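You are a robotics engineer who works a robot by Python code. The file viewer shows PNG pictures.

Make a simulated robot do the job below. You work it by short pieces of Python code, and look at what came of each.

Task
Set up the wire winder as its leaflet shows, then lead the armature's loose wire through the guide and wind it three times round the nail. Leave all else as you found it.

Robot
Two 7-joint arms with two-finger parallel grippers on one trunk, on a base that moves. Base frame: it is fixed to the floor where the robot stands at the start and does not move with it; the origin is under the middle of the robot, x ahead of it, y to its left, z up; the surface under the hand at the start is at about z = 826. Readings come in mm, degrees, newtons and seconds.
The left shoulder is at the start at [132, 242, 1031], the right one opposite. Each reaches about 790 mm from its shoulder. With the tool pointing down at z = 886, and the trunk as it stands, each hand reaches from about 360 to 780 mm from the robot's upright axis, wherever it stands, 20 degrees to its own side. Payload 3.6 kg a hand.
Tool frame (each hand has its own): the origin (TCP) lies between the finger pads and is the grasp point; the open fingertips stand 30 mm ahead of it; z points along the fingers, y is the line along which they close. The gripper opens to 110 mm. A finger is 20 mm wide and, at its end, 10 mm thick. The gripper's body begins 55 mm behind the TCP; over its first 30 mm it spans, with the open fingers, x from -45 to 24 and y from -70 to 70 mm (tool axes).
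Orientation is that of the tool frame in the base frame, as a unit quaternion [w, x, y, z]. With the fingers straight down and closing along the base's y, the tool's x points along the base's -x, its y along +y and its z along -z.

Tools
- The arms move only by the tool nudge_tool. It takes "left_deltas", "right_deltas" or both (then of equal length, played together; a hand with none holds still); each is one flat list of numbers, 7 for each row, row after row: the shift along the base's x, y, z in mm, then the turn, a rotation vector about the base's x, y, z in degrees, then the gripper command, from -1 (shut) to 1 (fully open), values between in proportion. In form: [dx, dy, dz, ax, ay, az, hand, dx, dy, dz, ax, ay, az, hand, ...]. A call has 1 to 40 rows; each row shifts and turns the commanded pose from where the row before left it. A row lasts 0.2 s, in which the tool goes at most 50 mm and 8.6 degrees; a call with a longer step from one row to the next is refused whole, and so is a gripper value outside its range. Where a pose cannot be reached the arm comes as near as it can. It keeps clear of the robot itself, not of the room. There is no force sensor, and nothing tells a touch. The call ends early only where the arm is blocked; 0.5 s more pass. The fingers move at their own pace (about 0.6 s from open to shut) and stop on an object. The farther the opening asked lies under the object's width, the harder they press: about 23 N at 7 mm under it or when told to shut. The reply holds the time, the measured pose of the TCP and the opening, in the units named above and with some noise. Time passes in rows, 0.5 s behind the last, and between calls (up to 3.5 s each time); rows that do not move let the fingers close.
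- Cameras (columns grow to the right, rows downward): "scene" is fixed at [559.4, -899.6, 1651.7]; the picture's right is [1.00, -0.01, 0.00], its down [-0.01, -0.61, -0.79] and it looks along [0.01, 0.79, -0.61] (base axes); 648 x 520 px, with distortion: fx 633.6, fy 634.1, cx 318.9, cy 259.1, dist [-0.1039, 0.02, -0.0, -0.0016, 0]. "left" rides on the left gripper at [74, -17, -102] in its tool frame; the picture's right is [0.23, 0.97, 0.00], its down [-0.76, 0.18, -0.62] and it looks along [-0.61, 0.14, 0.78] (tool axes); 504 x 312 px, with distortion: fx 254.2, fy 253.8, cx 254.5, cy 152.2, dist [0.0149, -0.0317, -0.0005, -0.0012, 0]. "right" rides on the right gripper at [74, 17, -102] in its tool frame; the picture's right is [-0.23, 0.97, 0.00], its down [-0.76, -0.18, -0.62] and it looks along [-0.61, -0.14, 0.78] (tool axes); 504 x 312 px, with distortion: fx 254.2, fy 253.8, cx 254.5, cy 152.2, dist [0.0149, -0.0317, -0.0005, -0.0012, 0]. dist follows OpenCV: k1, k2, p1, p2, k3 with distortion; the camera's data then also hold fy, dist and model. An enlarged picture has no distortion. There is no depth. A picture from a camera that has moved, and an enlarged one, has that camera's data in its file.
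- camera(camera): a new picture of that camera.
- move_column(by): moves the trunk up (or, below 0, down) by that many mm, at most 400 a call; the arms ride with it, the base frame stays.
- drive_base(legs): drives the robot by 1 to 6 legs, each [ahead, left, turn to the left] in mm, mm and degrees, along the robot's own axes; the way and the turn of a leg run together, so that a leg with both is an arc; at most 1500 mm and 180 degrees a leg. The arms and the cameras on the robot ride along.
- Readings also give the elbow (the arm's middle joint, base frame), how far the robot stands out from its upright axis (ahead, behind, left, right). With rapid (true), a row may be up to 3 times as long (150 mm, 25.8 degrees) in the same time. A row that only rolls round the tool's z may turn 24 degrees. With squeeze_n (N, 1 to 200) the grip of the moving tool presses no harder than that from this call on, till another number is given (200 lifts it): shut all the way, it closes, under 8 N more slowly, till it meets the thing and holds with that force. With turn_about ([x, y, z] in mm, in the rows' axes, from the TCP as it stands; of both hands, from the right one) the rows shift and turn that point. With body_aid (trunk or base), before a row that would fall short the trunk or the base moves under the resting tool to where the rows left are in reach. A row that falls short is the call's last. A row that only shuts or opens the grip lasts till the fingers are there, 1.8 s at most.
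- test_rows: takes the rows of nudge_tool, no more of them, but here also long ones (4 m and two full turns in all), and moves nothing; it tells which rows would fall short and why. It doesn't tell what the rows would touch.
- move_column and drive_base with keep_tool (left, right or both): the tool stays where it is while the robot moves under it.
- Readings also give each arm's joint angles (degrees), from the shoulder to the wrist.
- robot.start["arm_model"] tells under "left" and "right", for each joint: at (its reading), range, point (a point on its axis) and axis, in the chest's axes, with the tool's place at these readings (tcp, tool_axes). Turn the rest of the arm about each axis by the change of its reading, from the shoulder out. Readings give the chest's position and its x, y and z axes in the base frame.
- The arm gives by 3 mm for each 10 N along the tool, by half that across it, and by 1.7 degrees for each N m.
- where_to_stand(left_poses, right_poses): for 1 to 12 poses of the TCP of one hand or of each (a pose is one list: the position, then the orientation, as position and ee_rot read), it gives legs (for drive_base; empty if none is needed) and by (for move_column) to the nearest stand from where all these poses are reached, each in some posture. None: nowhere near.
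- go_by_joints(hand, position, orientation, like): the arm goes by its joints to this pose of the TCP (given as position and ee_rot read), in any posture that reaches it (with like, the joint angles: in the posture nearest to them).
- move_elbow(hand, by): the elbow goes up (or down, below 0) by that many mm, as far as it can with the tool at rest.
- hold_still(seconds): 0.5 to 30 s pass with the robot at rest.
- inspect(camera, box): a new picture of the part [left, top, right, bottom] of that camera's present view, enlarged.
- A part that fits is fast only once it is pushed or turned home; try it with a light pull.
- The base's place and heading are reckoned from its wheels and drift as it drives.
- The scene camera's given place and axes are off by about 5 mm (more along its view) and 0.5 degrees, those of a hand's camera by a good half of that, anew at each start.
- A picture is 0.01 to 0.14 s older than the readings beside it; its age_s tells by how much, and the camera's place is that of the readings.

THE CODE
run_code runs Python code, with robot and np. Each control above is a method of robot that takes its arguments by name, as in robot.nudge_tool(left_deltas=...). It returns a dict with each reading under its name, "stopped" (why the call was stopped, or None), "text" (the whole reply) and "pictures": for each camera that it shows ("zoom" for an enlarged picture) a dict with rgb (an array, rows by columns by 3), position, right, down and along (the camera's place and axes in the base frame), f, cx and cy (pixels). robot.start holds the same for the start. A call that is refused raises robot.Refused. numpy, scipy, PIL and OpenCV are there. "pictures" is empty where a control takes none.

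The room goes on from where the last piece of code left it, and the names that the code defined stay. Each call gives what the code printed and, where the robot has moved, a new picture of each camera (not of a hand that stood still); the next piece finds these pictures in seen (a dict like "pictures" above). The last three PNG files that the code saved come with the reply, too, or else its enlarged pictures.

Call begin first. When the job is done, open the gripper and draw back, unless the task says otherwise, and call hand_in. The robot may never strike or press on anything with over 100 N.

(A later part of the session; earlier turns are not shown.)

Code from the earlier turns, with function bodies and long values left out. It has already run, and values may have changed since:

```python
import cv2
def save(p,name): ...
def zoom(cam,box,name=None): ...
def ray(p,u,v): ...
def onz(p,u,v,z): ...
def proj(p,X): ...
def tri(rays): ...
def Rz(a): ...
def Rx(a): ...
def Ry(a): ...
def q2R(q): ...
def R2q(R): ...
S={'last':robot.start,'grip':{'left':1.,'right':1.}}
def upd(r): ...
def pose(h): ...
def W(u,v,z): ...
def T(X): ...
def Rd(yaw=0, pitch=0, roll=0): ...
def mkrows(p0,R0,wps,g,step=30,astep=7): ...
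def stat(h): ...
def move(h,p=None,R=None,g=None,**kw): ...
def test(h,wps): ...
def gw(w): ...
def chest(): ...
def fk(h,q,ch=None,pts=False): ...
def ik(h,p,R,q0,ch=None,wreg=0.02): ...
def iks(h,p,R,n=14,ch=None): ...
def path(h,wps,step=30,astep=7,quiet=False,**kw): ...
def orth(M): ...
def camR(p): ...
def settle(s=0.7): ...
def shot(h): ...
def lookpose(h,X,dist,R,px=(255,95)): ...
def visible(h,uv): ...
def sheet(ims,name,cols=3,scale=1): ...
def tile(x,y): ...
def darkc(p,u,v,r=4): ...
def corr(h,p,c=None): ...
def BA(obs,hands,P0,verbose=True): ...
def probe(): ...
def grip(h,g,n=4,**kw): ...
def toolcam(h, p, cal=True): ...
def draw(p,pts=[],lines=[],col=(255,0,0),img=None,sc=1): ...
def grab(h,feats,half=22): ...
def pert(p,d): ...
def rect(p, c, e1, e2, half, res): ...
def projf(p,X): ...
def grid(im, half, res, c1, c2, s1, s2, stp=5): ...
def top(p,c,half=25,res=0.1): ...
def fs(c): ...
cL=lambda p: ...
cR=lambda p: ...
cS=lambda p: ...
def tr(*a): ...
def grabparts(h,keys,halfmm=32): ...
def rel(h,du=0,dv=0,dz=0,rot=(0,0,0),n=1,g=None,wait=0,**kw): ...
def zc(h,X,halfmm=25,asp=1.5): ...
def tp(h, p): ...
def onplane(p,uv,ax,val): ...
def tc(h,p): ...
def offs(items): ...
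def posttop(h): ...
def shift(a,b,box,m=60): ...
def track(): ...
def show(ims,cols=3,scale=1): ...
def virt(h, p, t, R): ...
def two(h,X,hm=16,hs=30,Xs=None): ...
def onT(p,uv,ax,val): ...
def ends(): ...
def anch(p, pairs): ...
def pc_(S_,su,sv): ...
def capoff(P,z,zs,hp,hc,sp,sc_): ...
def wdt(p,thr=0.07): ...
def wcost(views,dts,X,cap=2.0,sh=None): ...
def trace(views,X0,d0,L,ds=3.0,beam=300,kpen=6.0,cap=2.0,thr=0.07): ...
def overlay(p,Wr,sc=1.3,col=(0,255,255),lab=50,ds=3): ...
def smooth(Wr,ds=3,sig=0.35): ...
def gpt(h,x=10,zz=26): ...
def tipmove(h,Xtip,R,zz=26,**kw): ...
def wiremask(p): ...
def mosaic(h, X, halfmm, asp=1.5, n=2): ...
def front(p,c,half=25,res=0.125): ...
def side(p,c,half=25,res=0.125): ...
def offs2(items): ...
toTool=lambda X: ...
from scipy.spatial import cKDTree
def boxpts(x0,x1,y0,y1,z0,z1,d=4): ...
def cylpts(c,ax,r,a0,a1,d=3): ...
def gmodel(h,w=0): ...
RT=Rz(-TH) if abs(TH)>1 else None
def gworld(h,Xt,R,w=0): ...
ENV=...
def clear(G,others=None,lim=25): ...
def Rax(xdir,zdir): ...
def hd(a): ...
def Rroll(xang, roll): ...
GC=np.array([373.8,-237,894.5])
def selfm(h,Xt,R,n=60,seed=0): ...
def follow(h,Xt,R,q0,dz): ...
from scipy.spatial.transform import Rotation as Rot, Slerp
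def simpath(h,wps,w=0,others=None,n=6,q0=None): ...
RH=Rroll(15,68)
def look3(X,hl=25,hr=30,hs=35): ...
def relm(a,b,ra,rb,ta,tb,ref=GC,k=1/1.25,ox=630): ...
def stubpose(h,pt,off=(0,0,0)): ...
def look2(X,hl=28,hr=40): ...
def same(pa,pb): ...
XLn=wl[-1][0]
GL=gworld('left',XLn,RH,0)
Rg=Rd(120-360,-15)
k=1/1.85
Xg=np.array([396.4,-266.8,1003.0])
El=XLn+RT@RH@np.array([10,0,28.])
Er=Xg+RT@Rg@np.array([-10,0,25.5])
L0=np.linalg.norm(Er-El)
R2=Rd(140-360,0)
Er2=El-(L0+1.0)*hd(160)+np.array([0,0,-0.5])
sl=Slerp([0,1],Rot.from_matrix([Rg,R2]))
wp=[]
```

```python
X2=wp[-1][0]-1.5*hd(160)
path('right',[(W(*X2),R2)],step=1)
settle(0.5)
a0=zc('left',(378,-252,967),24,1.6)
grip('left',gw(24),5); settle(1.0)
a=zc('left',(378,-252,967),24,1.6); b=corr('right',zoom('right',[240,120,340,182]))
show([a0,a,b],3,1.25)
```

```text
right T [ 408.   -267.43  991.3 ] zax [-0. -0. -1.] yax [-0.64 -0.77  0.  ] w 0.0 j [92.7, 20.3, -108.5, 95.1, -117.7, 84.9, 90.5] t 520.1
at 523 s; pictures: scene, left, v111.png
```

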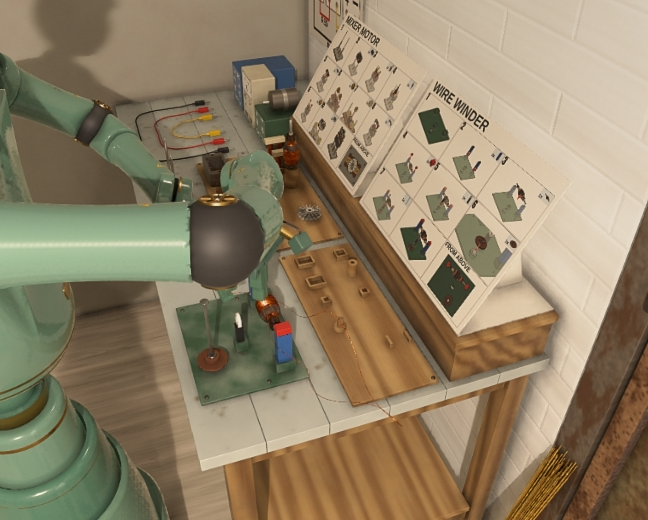

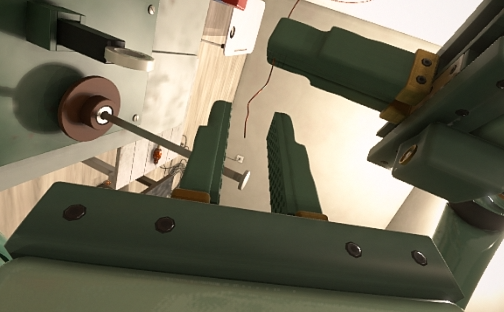

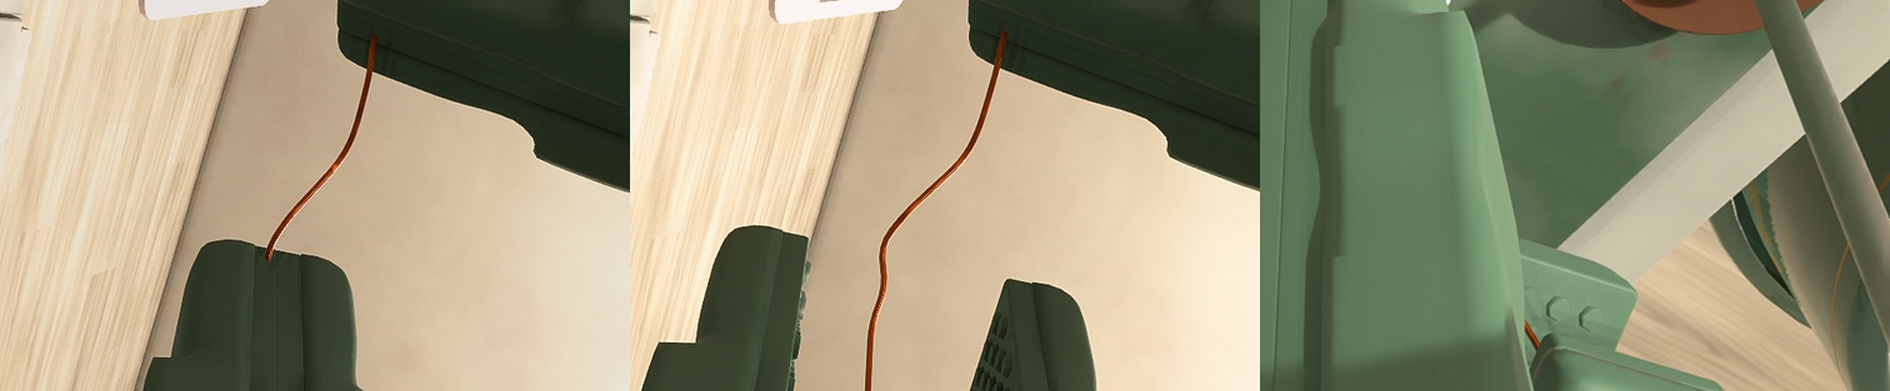

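```python
path('left',[(W(*(XLn-RT@RH@np.array([0,0,40.]))),RH)],step=8)
settle(0.6)
def stubview(hm=28):
    pr,Rr=pose('right'); a=zc('left',T(pr+Rr@np.array([-25,8,26.])),hm,1.6); return a,pr,Rr
V=[stubview()]
bq=corr('right',zoom('right',[250,130,330,180]))
path('right',[(W(398,-285,992),Rd(85-360))],step=10,astep=4)
settle(1.0)
V.append(stubview())
show([cv2.resize(V[0][0]['rgb'],None,fx=1.25,fy=1.25,interpolation=cv2.INTER_CUBIC),cv2.resize(V[1][0]['rgb'],None,fx=1.25,fy=1.25,interpolation=cv2.INTER_CUBIC),cv2.resize(bq['rgb'],None,fx=1.25,fy=1.25,interpolation=cv2.INTER_CUBIC)],3)
mS=mosaic('scene',(400,-350,930),170,1.25,2); show([mS],1)
```

```text
left T [ 345.32 -192.47  990.7 ] zax [ 0.25 -0.89 -0.38] yax [ 0.1  -0.36  0.93] w 23.7 j [46.3, 43.6, -78.8, 114.8, 68.7, -18.8, -100.5] t 524.4
MISS [-1.7  -2.33  1.4 ] | ["right joints allow a turn about the tool's z of: [50.0, -320.0]", 'trunk travel left (down, up): [-405.0, 358.0]']
right T [ 396.3  -287.33  993.4 ] zax [-0.    0.01 -1.  ] yax [-1.    0.09  0.  ] w 0.0 j [88.4, 25.9, -102.7, 100.1, -124.4, 90.1, 143.8] t 528.1
at 531 s; pictures: scene, right, left, v112.png, v113.png
```

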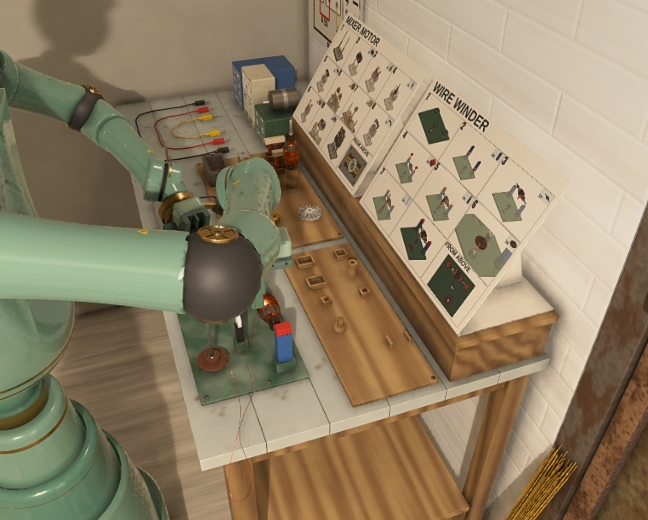

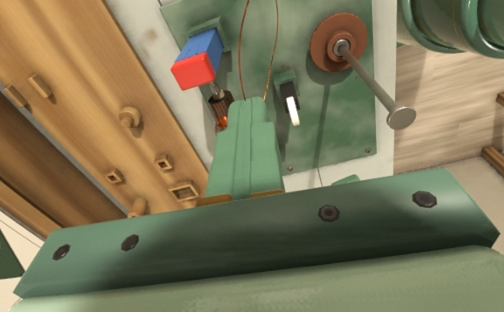

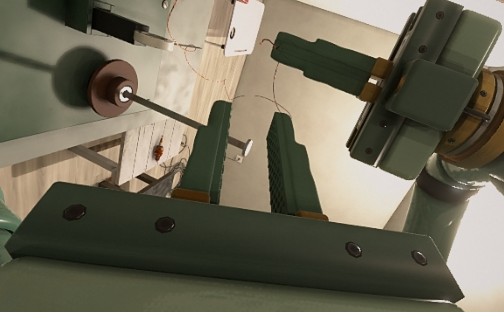

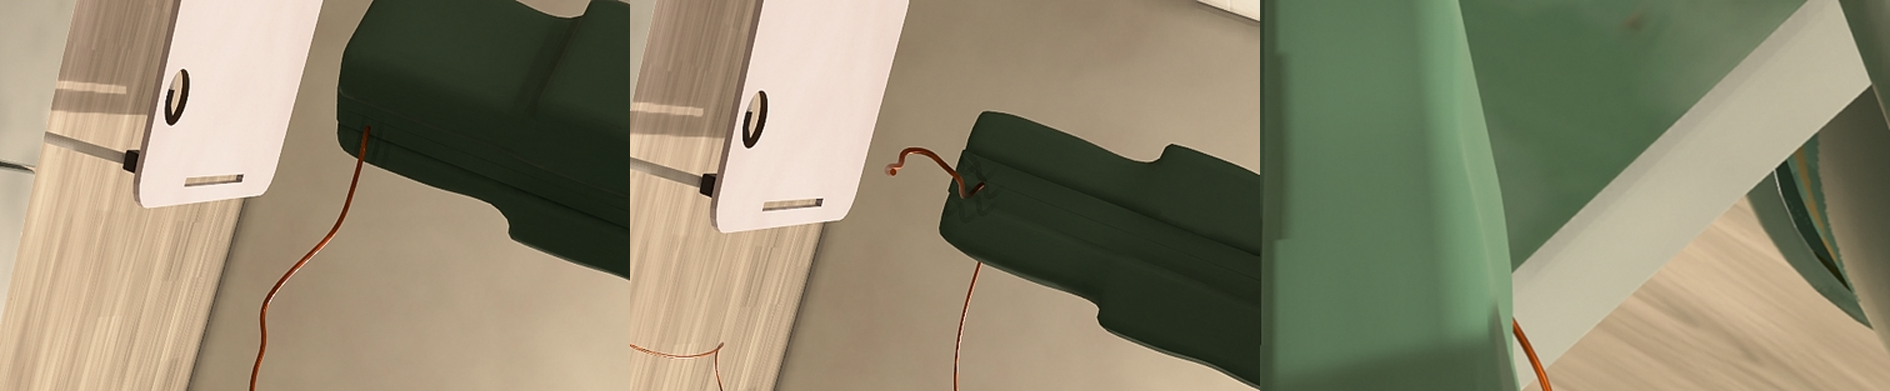

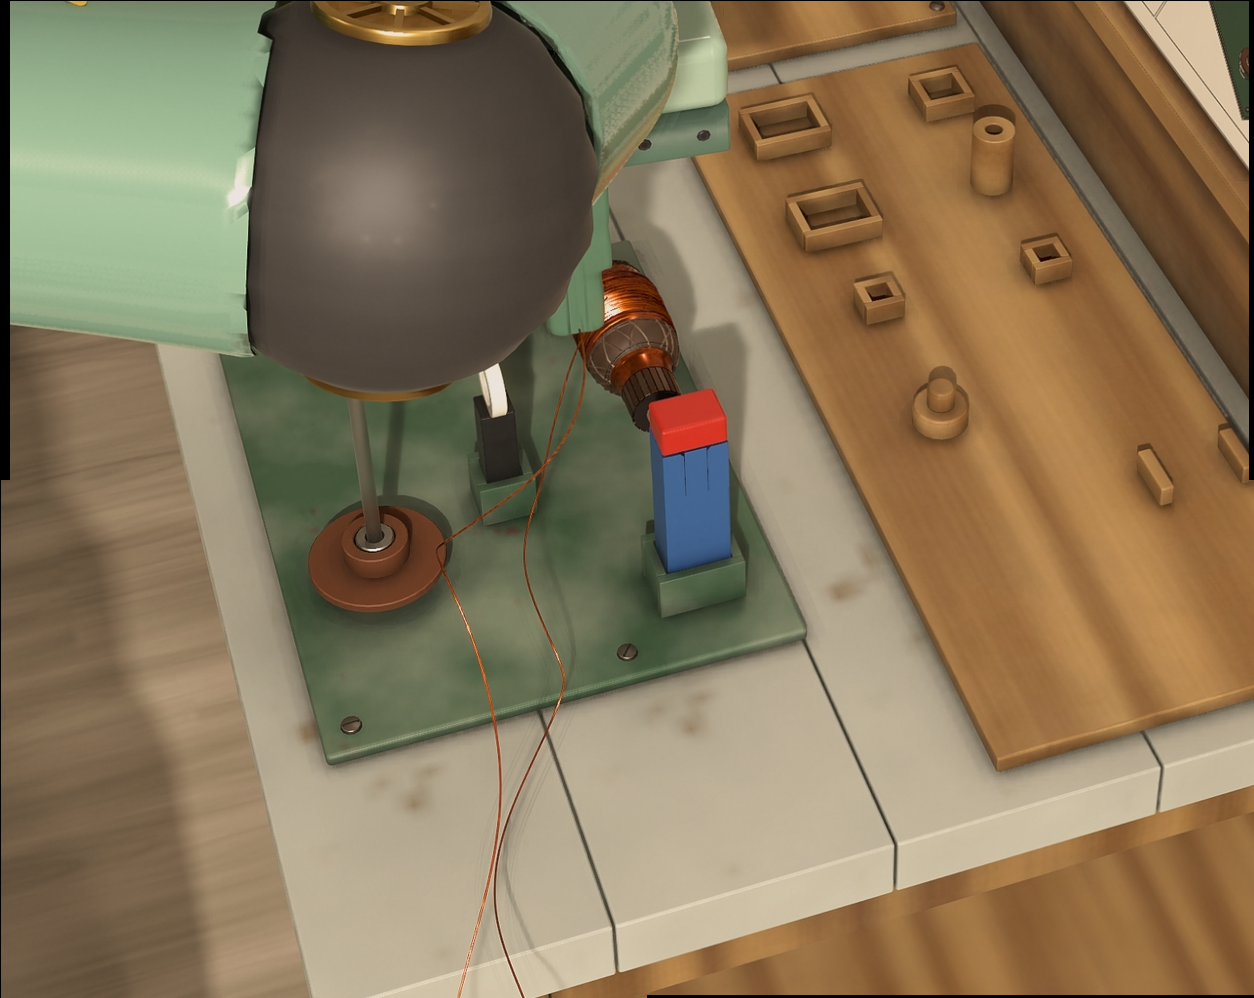

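```python
V[1]=stubview(20)
bq=corr('right',zoom('right',[245,140,335,196]))
path('right',[(W(398,-285,992),Rd(125-360))],step=10,astep=4)
settle(1.0)
pr,Rr=pose('right'); V.append((zc('left',T(pr+Rr@np.array([-35,3,28.])),26,1.6),pr,Rr))
bq2=corr('right',zoom('right',[245,140,335,196]))
show([cv2.resize(V[1][0]['rgb'],None,fx=1.85,fy=1.85,interpolation=cv2.INTER_CUBIC),cv2.resize(V[2][0]['rgb'],None,fx=1.85,fy=1.85,interpolation=cv2.INTER_CUBIC)],2)
show([bq,bq2],2,1.5)
```

```text
MISS [2.2  0.47 0.8 ] | ["right joints allow a turn about the tool's z of: [90.0, -280.0]", 'trunk travel left (down, up): [-405.0, 358.0]']
right T [ 400.2  -284.53  992.8 ] zax [ 0.  0. -1.] yax [-0.82 -0.57 -0.  ] w 0.0 j [92.0, 24.2, -107.4, 99.2, -119.9, 85.6, 106.0] t 537.2
at 538 s; pictures: scene, right, v114.png, v115.png
```

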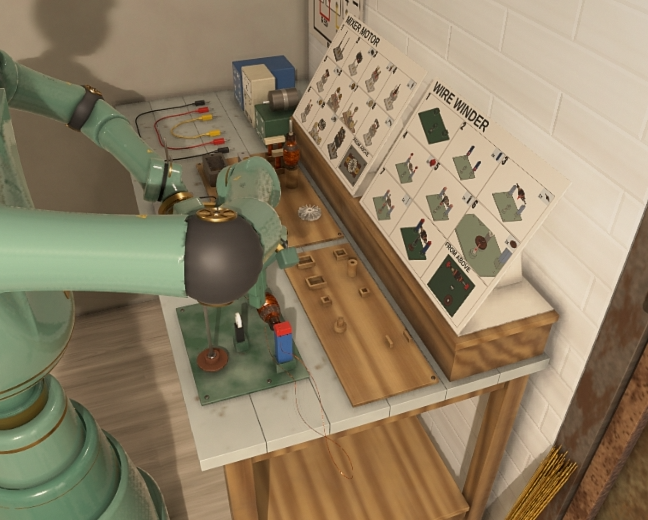

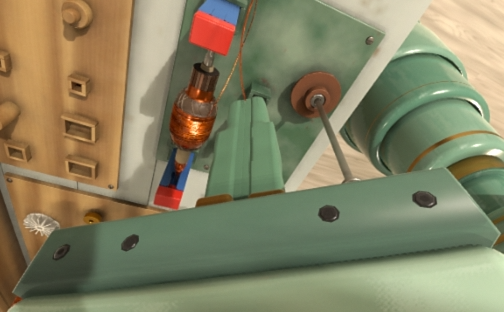

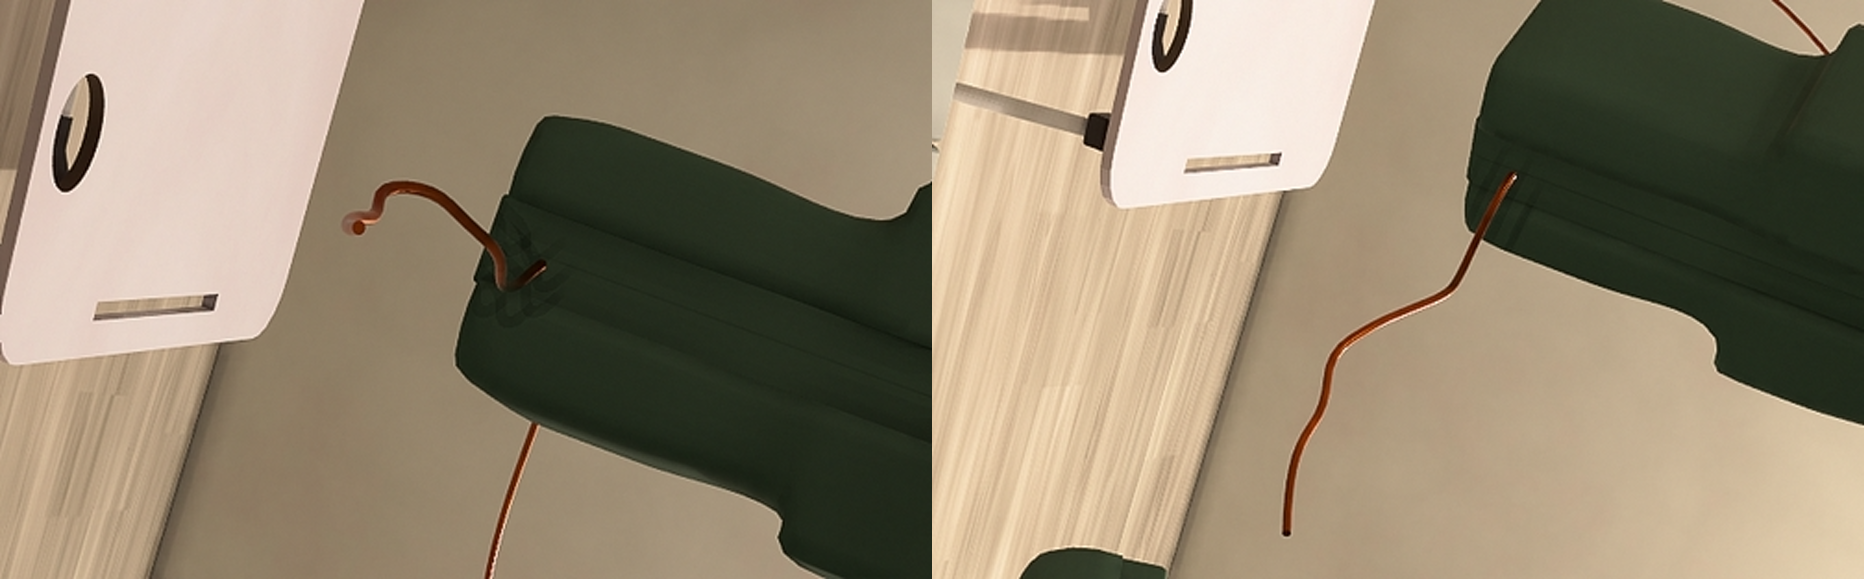

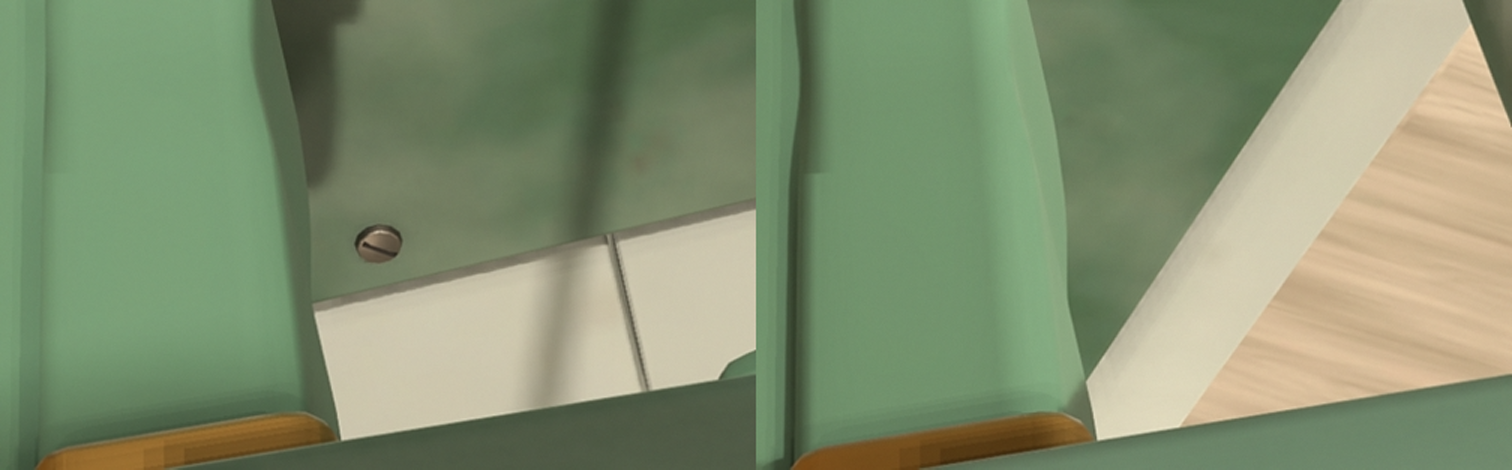

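```python
def totool(pic,pr,Rr):
    q=dict(pic); q['position']=Rr.T@(np.array(pic['position'])-pr)
    for k_ in ('right','down','along'): q[k_]=Rr.T@np.array(pic[k_])
    return q
def anchB(p,X,uv):
    d=np.array(uv,float)-proj(p,np.array(X,float))[0]; q=dict(p); q['cx']=p['cx']+d[0]; q['cy']=p['cy']+d[1]; return q
def triB(*a):
    A=np.zeros((3,3)); b_=np.zeros(3); rs=[ray(p,*uv) for p,uv in a]
    for o,d in rs:
        d=d/np.linalg.norm(d); M=np.eye(3)-np.outer(d,d); A+=M; b_+=M@o
    X=np.linalg.solve(A,b_); return X.round(1),[round(float(np.linalg.norm(np.cross(X-o,d/np.linalg.norm(d)))),2) for o,d in rs]
E=(-9.5,0,25.5)
A1=anchB(totool(*V[1]),E,(543*k,265*k)); A2=anchB(totool(*V[2]),E,((1513-932)*k,177*k))
for u1,u2 in [((508,288),(1452,288)),((400,188),(1340,350)),((375,212),(1322,402)),((357,228),(1286,533))]:
    print(triB((A1,(u1[0]*k,u1[1]*k)),(A2,((u2[0]-932)*k,u2[1]*k))))
k0=1/1.25
A0=anchB(totool(*V[0]),E,(367*k0,128*k0))
for u0,u2 in [((335,232),(1452,288)),((268,300),(1340,350)),((263,345),(1322,402))]:
    print('v0',triB((A0,(u0[0]*k0,u0[1]*k0)),(A2,((u2[0]-932)*k,u2[1]*k))))
```

```text
(array([-23.1,   3.6,  24.9]), [0.56, 0.56])
(array([-38.7,   1.9,  29.8]), [0.16, 0.16])
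(array([-43.1,   4.2,  29.4]), [0.0, 0.0])
(array([-56.8,   6.8,  26.2]), [0.03, 0.03])
v0 (array([-26.7,   1.2,  23.5]), [1.01, 1.01])
v0 (array([-41.5,  -0.1,  27.2]), [1.77, 1.77])
v0 (array([-48. ,   0.3,  25.4]), [2.29, 2.29])
at 538 s; pictures: none, as the robot has not moved
```

```python
ST2=np.array([(-9.5,0,25.5),(-16,2,25),(-23.1,3.6,24.9),(-31,2.5,27.8),(-38.7,1.9,29.8),(-43.1,4.2,29.4),(-50,5.8,28),(-56.8,6.8,26.2)])
def dens(P,d=0.5):
    s=np.r_[0,np.cumsum(np.linalg.norm(np.diff(P,axis=0),axis=1))]; t=np.arange(0,s[-1]+1e-6,d); t=np.r_[t,s[-1]]
    return np.stack([np.interp(t,s,P[:,i]) for i in range(3)],1)
def ringd(P,G=GC):
    r=np.hypot(P[:,1]-G[1],P[:,2]-G[2]); dr=np.abs(r-10.1)-2.15; du=np.abs(P[:,0]-G[0])-3.25
    return np.hypot(np.maximum(dr,0),np.maximum(du,0))+np.minimum(np.maximum(dr,du),0)
FP=gmodel('right',0)['fing']; FP=FP[FP[:,2]>-15]
envk=cKDTree(np.vstack([ENV[k_] for k_ in ('post2','arm','guide')]))
def plan(ST,tips,minc=4.0,pitches=(0,)):
    D=dens(ST); out=[]
    for tu in tips:
        best=None
        for pit in pitches:
          for h in range(95,165,3):
            M=RT@Rd(h-360,pit); P0=(M@D.T).T; P0t=P0-P0[-1]; F0=(M@FP.T).T
            for dv in np.arange(-6,22,1.0):
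              for dz in (-1,1,3):
                tip=np.array([tu,GC[1]+dv,GC[2]+dz]); P=P0t+tip
                i=np.argmin(np.abs(P[:,0]-GC[0]))
                if np.hypot(P[i,1]-GC[1],P[i,2]-GC[2])>8: continue
                c=ringd(P).min()
                if best is not None and c<=best[0]: continue
                X=tip-P0[-1]; fc=envk.query(F0+X,distance_upper_bound=minc)[0].min()
                if fc<minc: continue
                best=(c,h,pit,tip,X)
        print(tu,None if best is None else (round(best[0],1),best[1],best[2],best[3].round(1),best[4].round(1))); out.append(best)
    return out
pl_=plan(ST2,[378,374,370,366,360,352,344])
```

```text
378 (np.float64(6.2), 119, 0, array([ 378. , -236. ,  895.5]), array([ 411.5, -282.4,  921.7]))
374 (np.float64(4.8), 122, 0, array([ 374. , -234. ,  895.5]), array([ 409.9, -278.6,  921.7]))
370 (np.float64(3.3), 125, 0, array([ 370. , -233. ,  895.5]), array([ 408.1, -275.6,  921.7]))
366 (np.float64(3.6), 125, 0, array([ 366. , -230. ,  897.5]), array([ 404.1, -272.6,  923.7]))
360 (np.float64(4.5), 134, 0, array([ 360. , -227. ,  897.5]), array([ 404.3, -263.1,  923.7]))
352 (np.float64(2.4), 140, 0, array([ 352. , -225. ,  895.5]), array([ 399.9, -256.3,  921.7]))
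344 (np.float64(4.5), 149, 0, array([ 344. , -224. ,  895.5]), array([ 396.2, -247.4,  921.7]))
at 538 s; pictures: none, as the robot has not moved
```

```python
XH0=np.array([335.,-175,923])
path('left',[(W(*XH0),RH,gw(20))],step=10)
path('right',[(W(405,-284,985),Rd(107-360))],step=8,astep=4)
path('right',[(W(405,-284,945),Rd(107-360))],step=6)
r=robot.move_elbow(hand='right',by=90); upd(r); stat('right'); print(T(S['last']['right_elbow']))
settle(1.0)
a=zc('left',(390,-255,908),28,1.6); c=zc('scene',(392,-262,905),45,1.25)
show([cv2.resize(a['rgb'],None,fx=1.85,fy=1.85,interpolation=cv2.INTER_CUBIC),cv2.resize(c['rgb'],None,fx=1.4,fy=1.4,interpolation=cv2.INTER_CUBIC)],2)
```

```text
left T [ 335.1  -173.71  922.6 ] zax [ 0.24 -0.9  -0.37] yax [ 0.1  -0.36  0.93] w 20.0 j [61.6, 42.0, -108.8, 105.8, 74.9, 8.6, -116.4] t 540.2
right T [ 404.91 -285.91  984.7 ] zax [-0.  0. -1.] yax [-0.96 -0.29  0.  ] w 0.0 j [89.4, 24.4, -105.3, 97.5, -122.2, 87.4, 121.7] t 541.6
MISS [-0.36  1.03 -1.8 ] | ["right joints allow a turn about the tool's z of: [70.0, -300.0]", 'trunk travel left (down, up): [-405.0, 358.0]']
right T [ 404.64 -282.97  943.2 ] zax [-0.  0. -1.] yax [-0.96 -0.29  0.  ] w 0.0 j [84.7, 22.7, -106.5, 93.8, -124.6, 83.9, 122.5] t 543.4
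right T [ 404.6  -283.06  943.5 ] zax [ 0.  0. -1.] yax [-0.96 -0.29 -0.  ] w 0.0 j [104.7, 10.9, -135.7, 93.7, -93.4, 54.0, 132.3] t 544.7
[ 319.62 -476.74 1329.  ]
at 546 s; pictures: scene, right, left, v116.png
```

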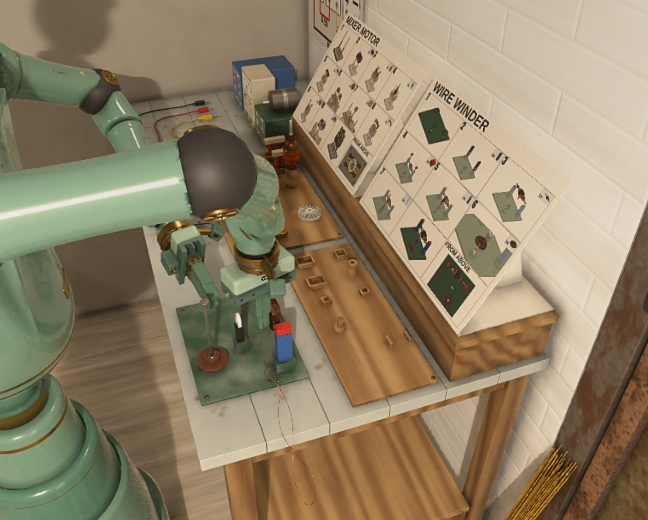

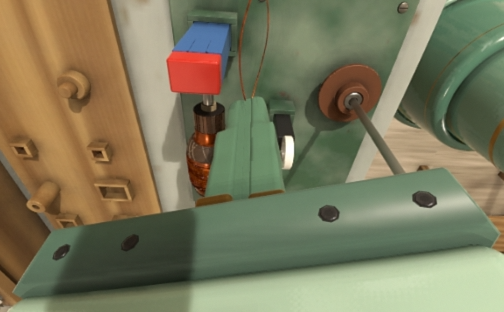

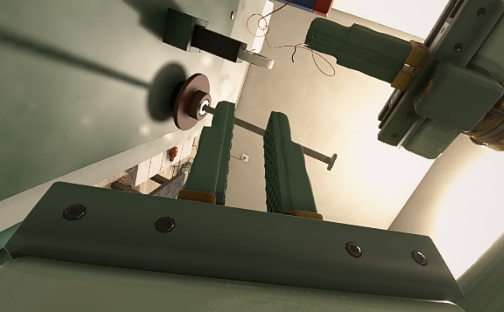

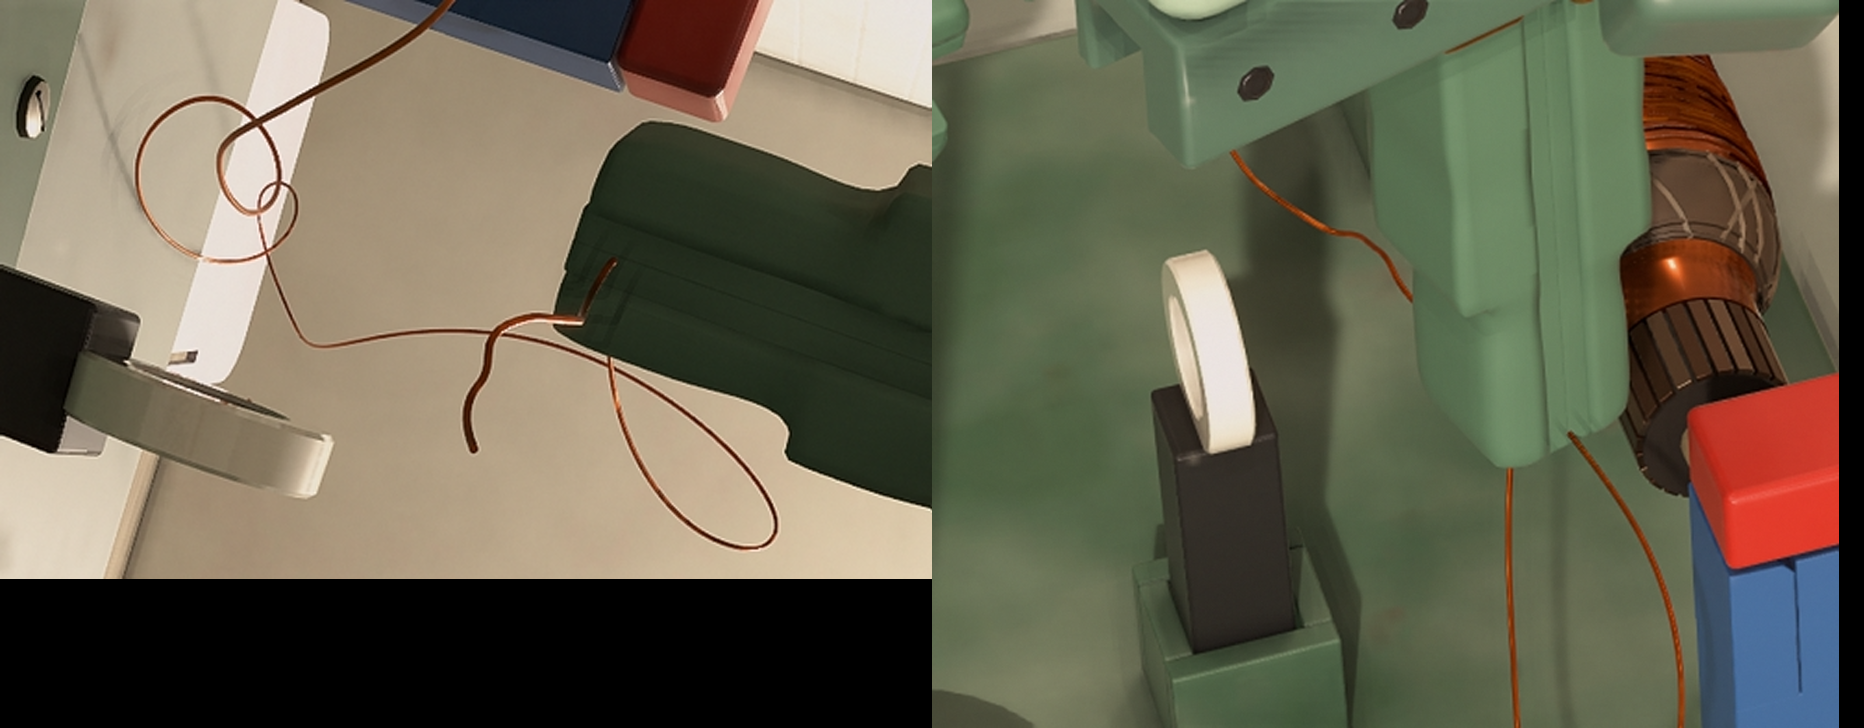

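```python
path('right',[(W(405,-284,921),Rd(107-360))],step=5)
settle(1.0)
def lookLS(X,hl=22,hs=32):
    a=zc('left',X,hl,1.6); c=zc('scene',X,hs,1.25)
    show([cv2.resize(a['rgb'],None,fx=1.85,fy=1.85,interpolation=cv2.INTER_CUBIC),cv2.resize(c['rgb'],None,fx=1.4,fy=1.4,interpolation=cv2.INTER_CUBIC)],2)
    return a,c
a,c=lookLS((387,-248,895))
print(T(S['last']['right_elbow']))
```

```text
right T [ 405.74 -284.08  921.7 ] zax [-0.  0. -1.] yax [-0.96 -0.29  0.  ] w 0.0 j [98.1, 13.8, -130.3, 91.6, -102.0, 59.1, 131.8] t 549.9
[ 317.47 -490.9  1295.  ]
at 551 s; pictures: scene, right, v117.png
```

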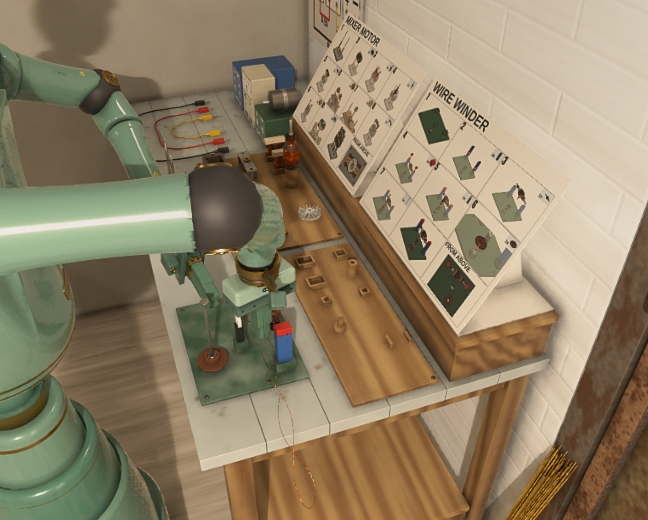

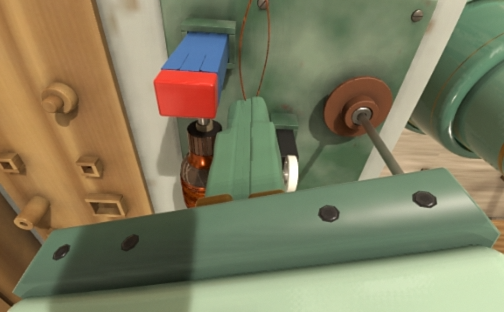

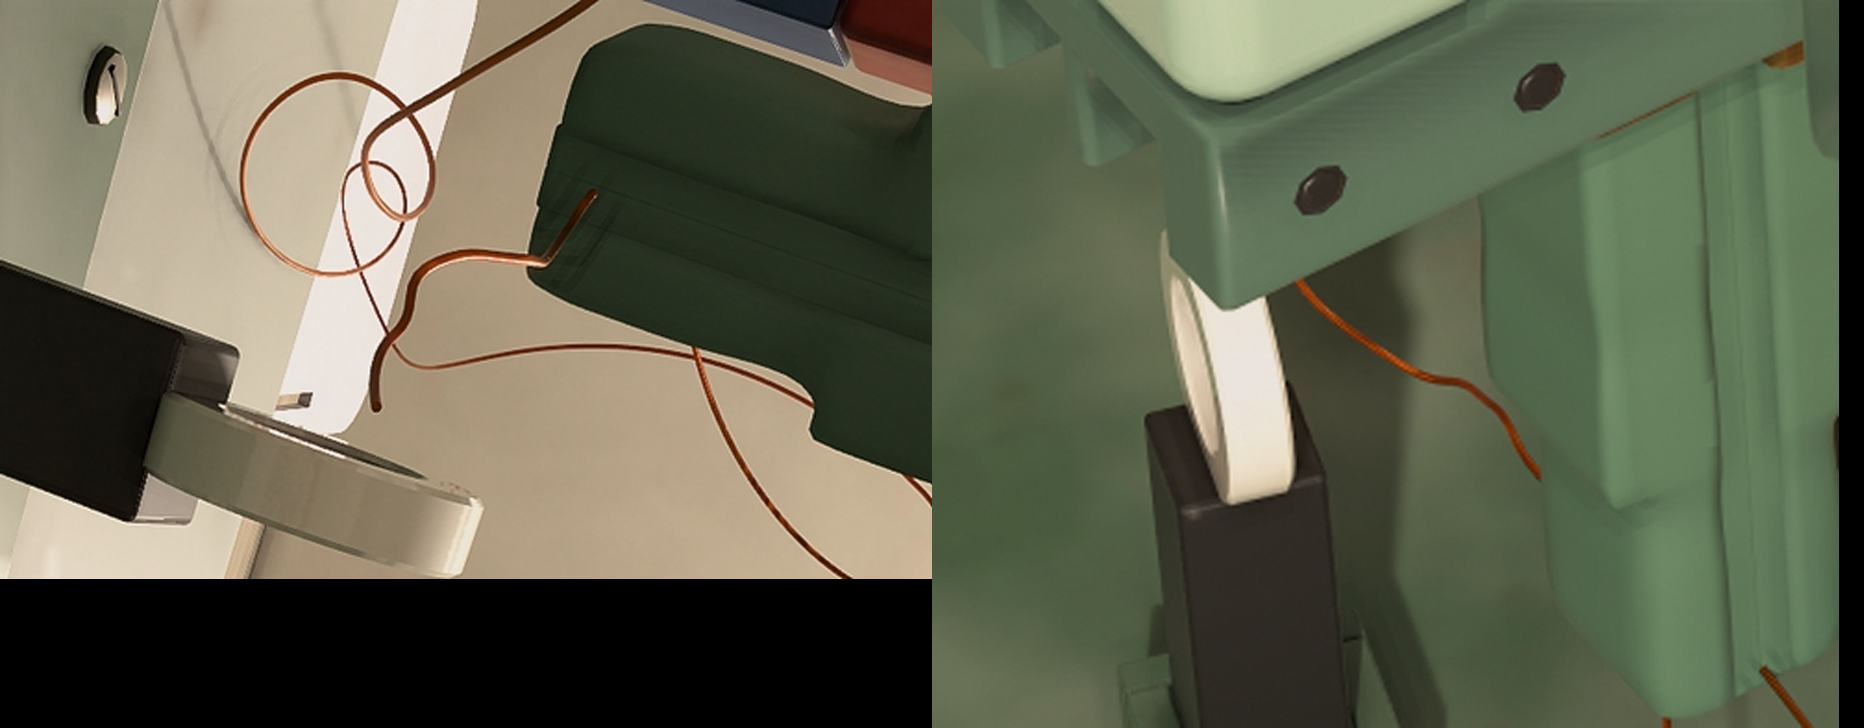

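```python
k=1/1.85; ks=1/1.4
A=anch(a,[(GC+np.array([3.25,0,0]),(325*k,440*k))]); C=anch(c,[(GC+np.array([-3.25,0,0]),((1195-932)*ks,362*ks))])
pr,Rr=pose('right')
for (ul,us),m in zip([((432,262),(1480,392)),((405,322),(1428,376))],[ST2[4],ST2[5]]):
    X,e=tr((A,(ul[0]*k,ul[1]*k)),(C,((us[0]-932)*ks,us[1]*ks))); print((X-GC).round(1),e,'model',(np.array([405,-284,921])+RT@Rd(107-360)@m-GC).round(1))
print('tip model',(np.array([405,-284,921])+RT@Rd(107-360)@ST2[-1]-GC).round(1))
for v in (-234,-231,-228): print((onT(A,(377*k,408*k),1,v)-GC).round(1))
print('exit',(onT(A,(594*k,192*k),1,-275)-GC).round(1),(np.array([405,-284,921])+RT@Rd(107-360)@ST2[0]-GC).round(1))
```

```text
[ 18.5 -12.8   0.4] [1.13 1.13] model [ 18.1 -10.5  -3.3]
[14.2 -9.6  0.7] [1.5 1.5] model [14.6 -7.  -2.9]
tip model [8.1 5.3 0.3]
[6.6 3.  3.8]
[6.6 6.  4.5]
[6.7 9.  5.3]
exit [ 27.5 -38.    5.2] [ 28.4 -37.9   1. ]
at 551 s; pictures: none, as the robot has not moved
```

```python
st=[((405,-283,918),108),((406,-280.5,918),114),((406,-276,918),122)]
path('right',[(W(*x),Rd(h-360)) for x,h in st],step=1.5,astep=1.5)
settle(0.8)
a,c=lookLS((382,-244,895))
```

```text
right T [ 405.27 -276.43  918.5 ] zax [-0. -0. -1.] yax [-0.85 -0.53  0.  ] w 0.0 j [97.7, 11.9, -130.7, 89.9, -101.0, 58.9, 117.0] t 553.7
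at 555 s; pictures: scene, right, v118.png
```

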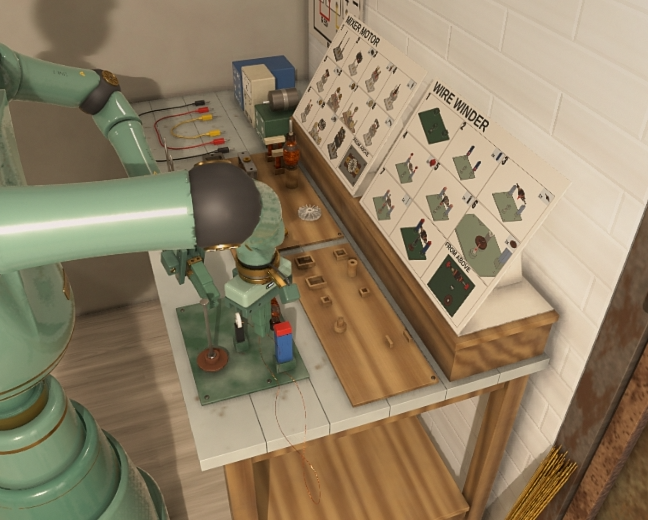

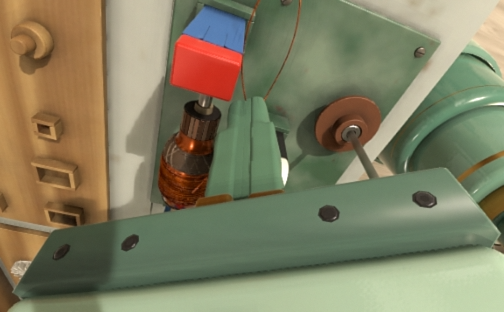

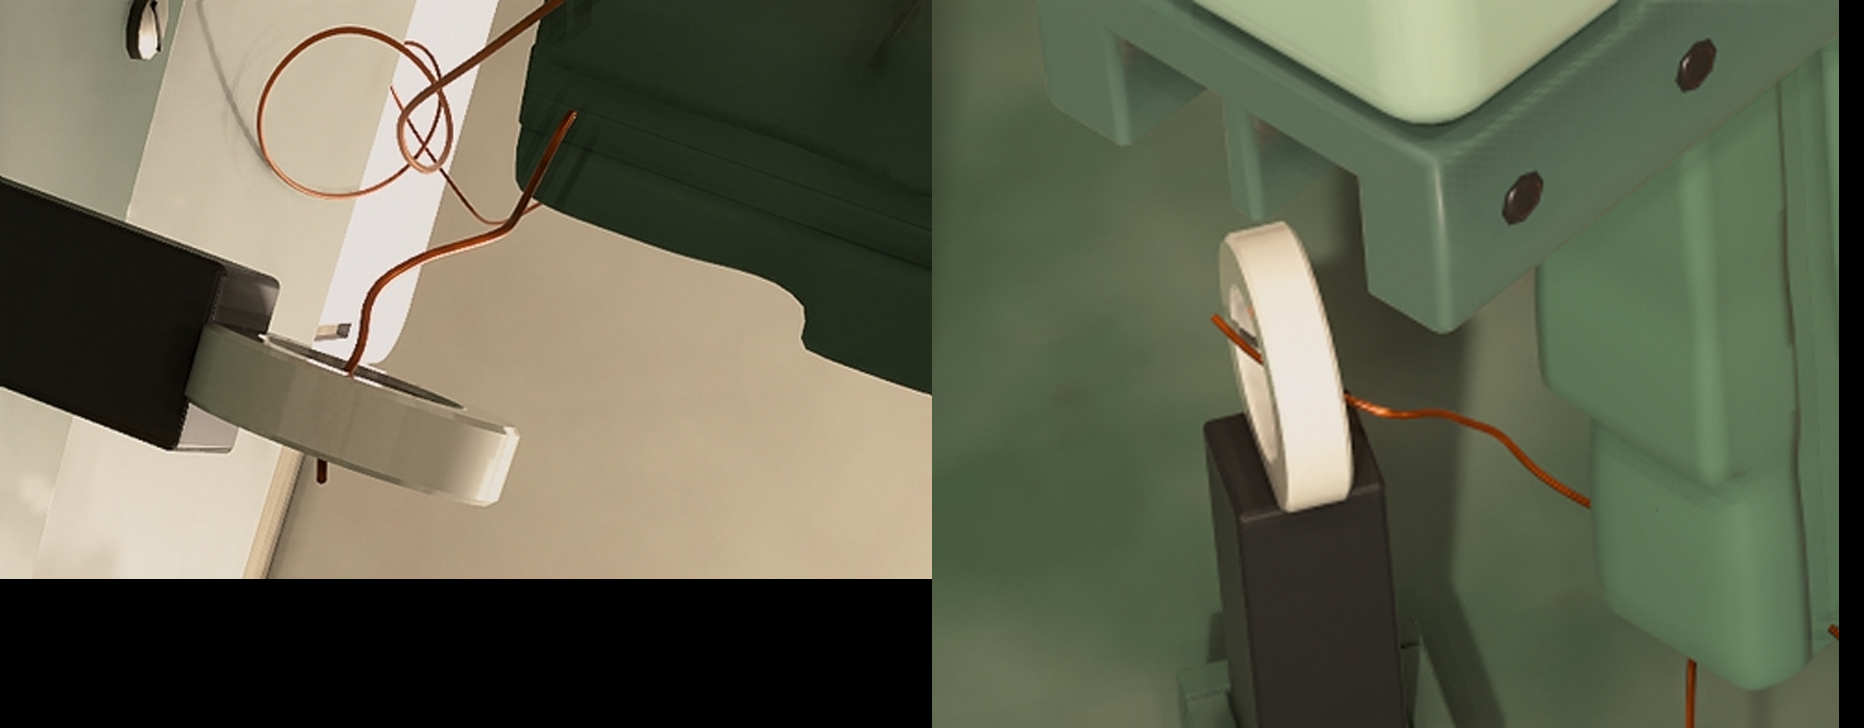

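```python
st=[((404,-268.5,919),129),((401,-260,919.5),138),((396,-250.5,919),147)]
for x,h in st:
    M=RT@Rd(h-360); P=dens(ST2)@M.T+np.array(x)+np.array([-1,-2,3.5]); print(round(ringd(P).min(),1),P[-1].round(1),clear(gworld('right',np.array(x)+np.array([0,-1,2]),Rd(h-360))))
path('right',[(W(*x),Rd(h-360)) for x,h in st],step=2,astep=2)
settle(0.8)
a,c=lookLS((372,-238,895),28,40)
```

```text
1.9 [ 362.  -230.6  896.3] {'fing-post2': 20.5, 'fing-arm': 4.0, 'fing-guide': 22.7}
-0.2 [ 353.2 -229.   896.8] {'fing-arm': 7.0, 'fing-guide': 15.7}
0.1 [ 343.7 -227.3  896.3] {'fing-arm': 4.4, 'fing-guide': 7.2}
right T [ 396.34 -250.71  919.4 ] zax [ 0.  0. -1.] yax [-0.55 -0.84 -0.  ] w 0.0 j [97.9, 8.2, -130.7, 89.9, -100.6, 58.2, 96.0] t 558.2
at 560 s; pictures: scene, right, v119.png
```

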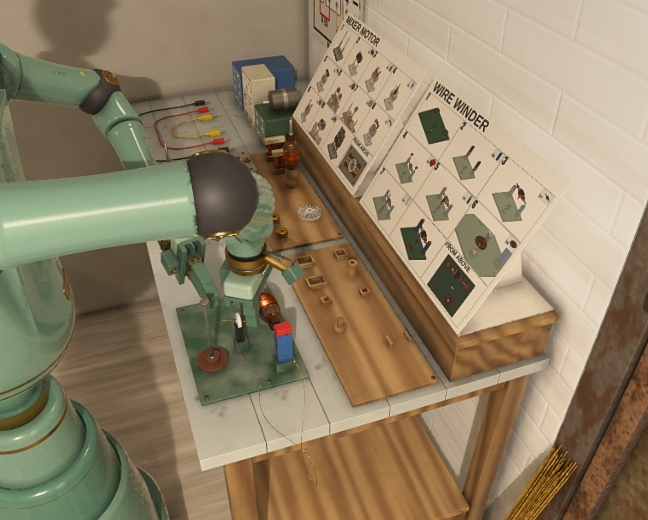

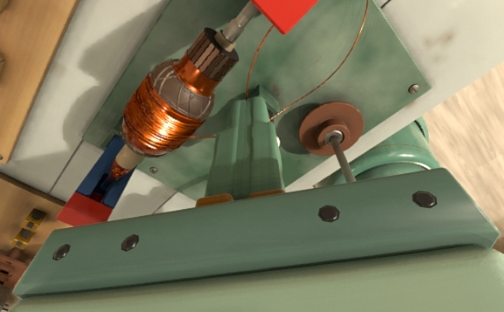

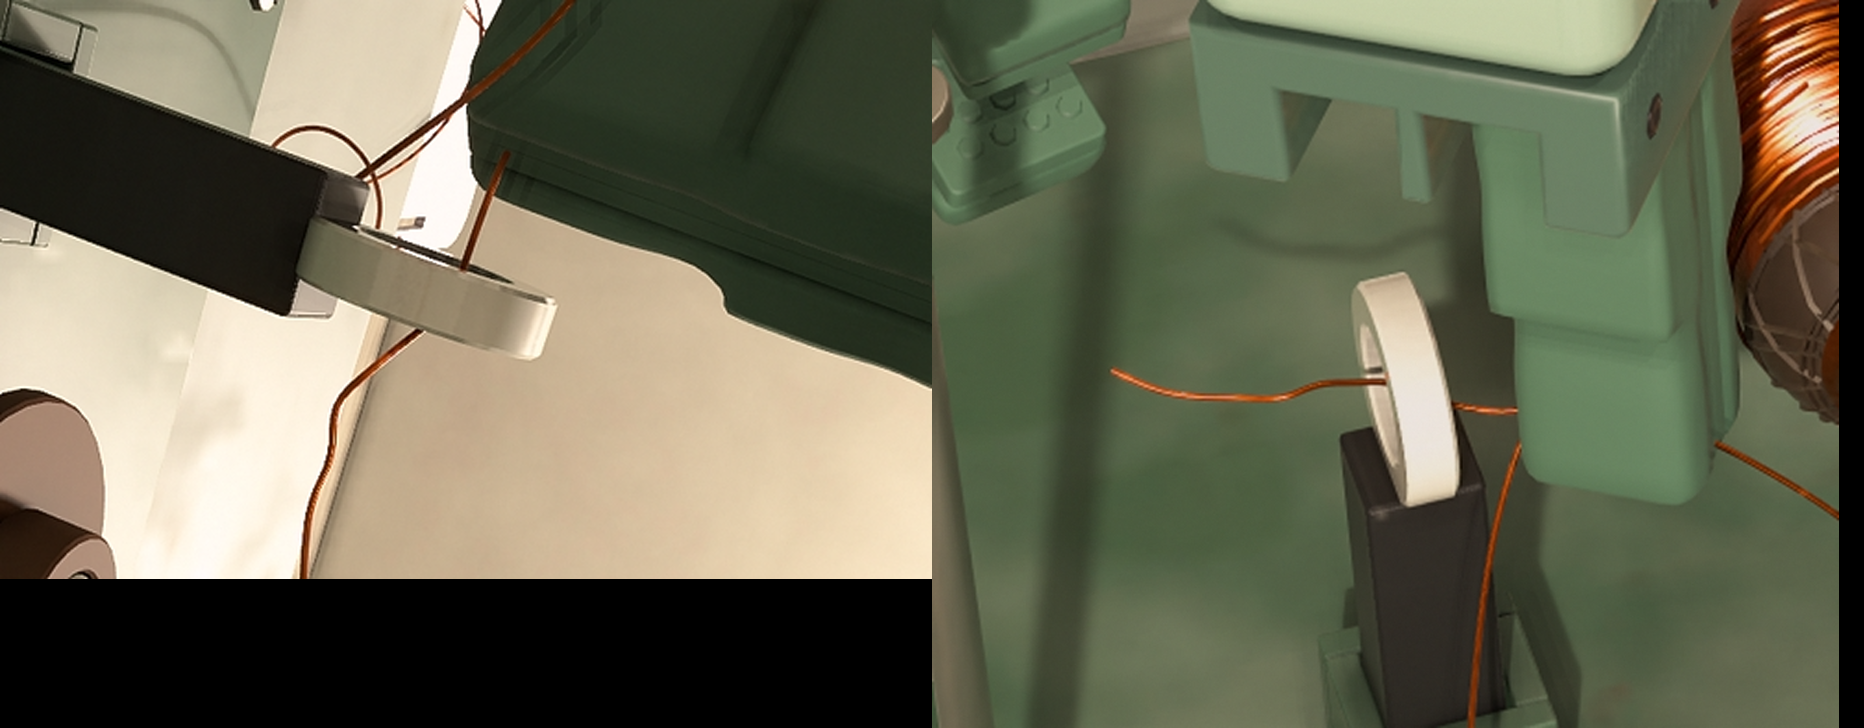

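```python
a,c=lookLS((358,-233,893),24,28)
```

```text
at 564 s; pictures: v120.png
```

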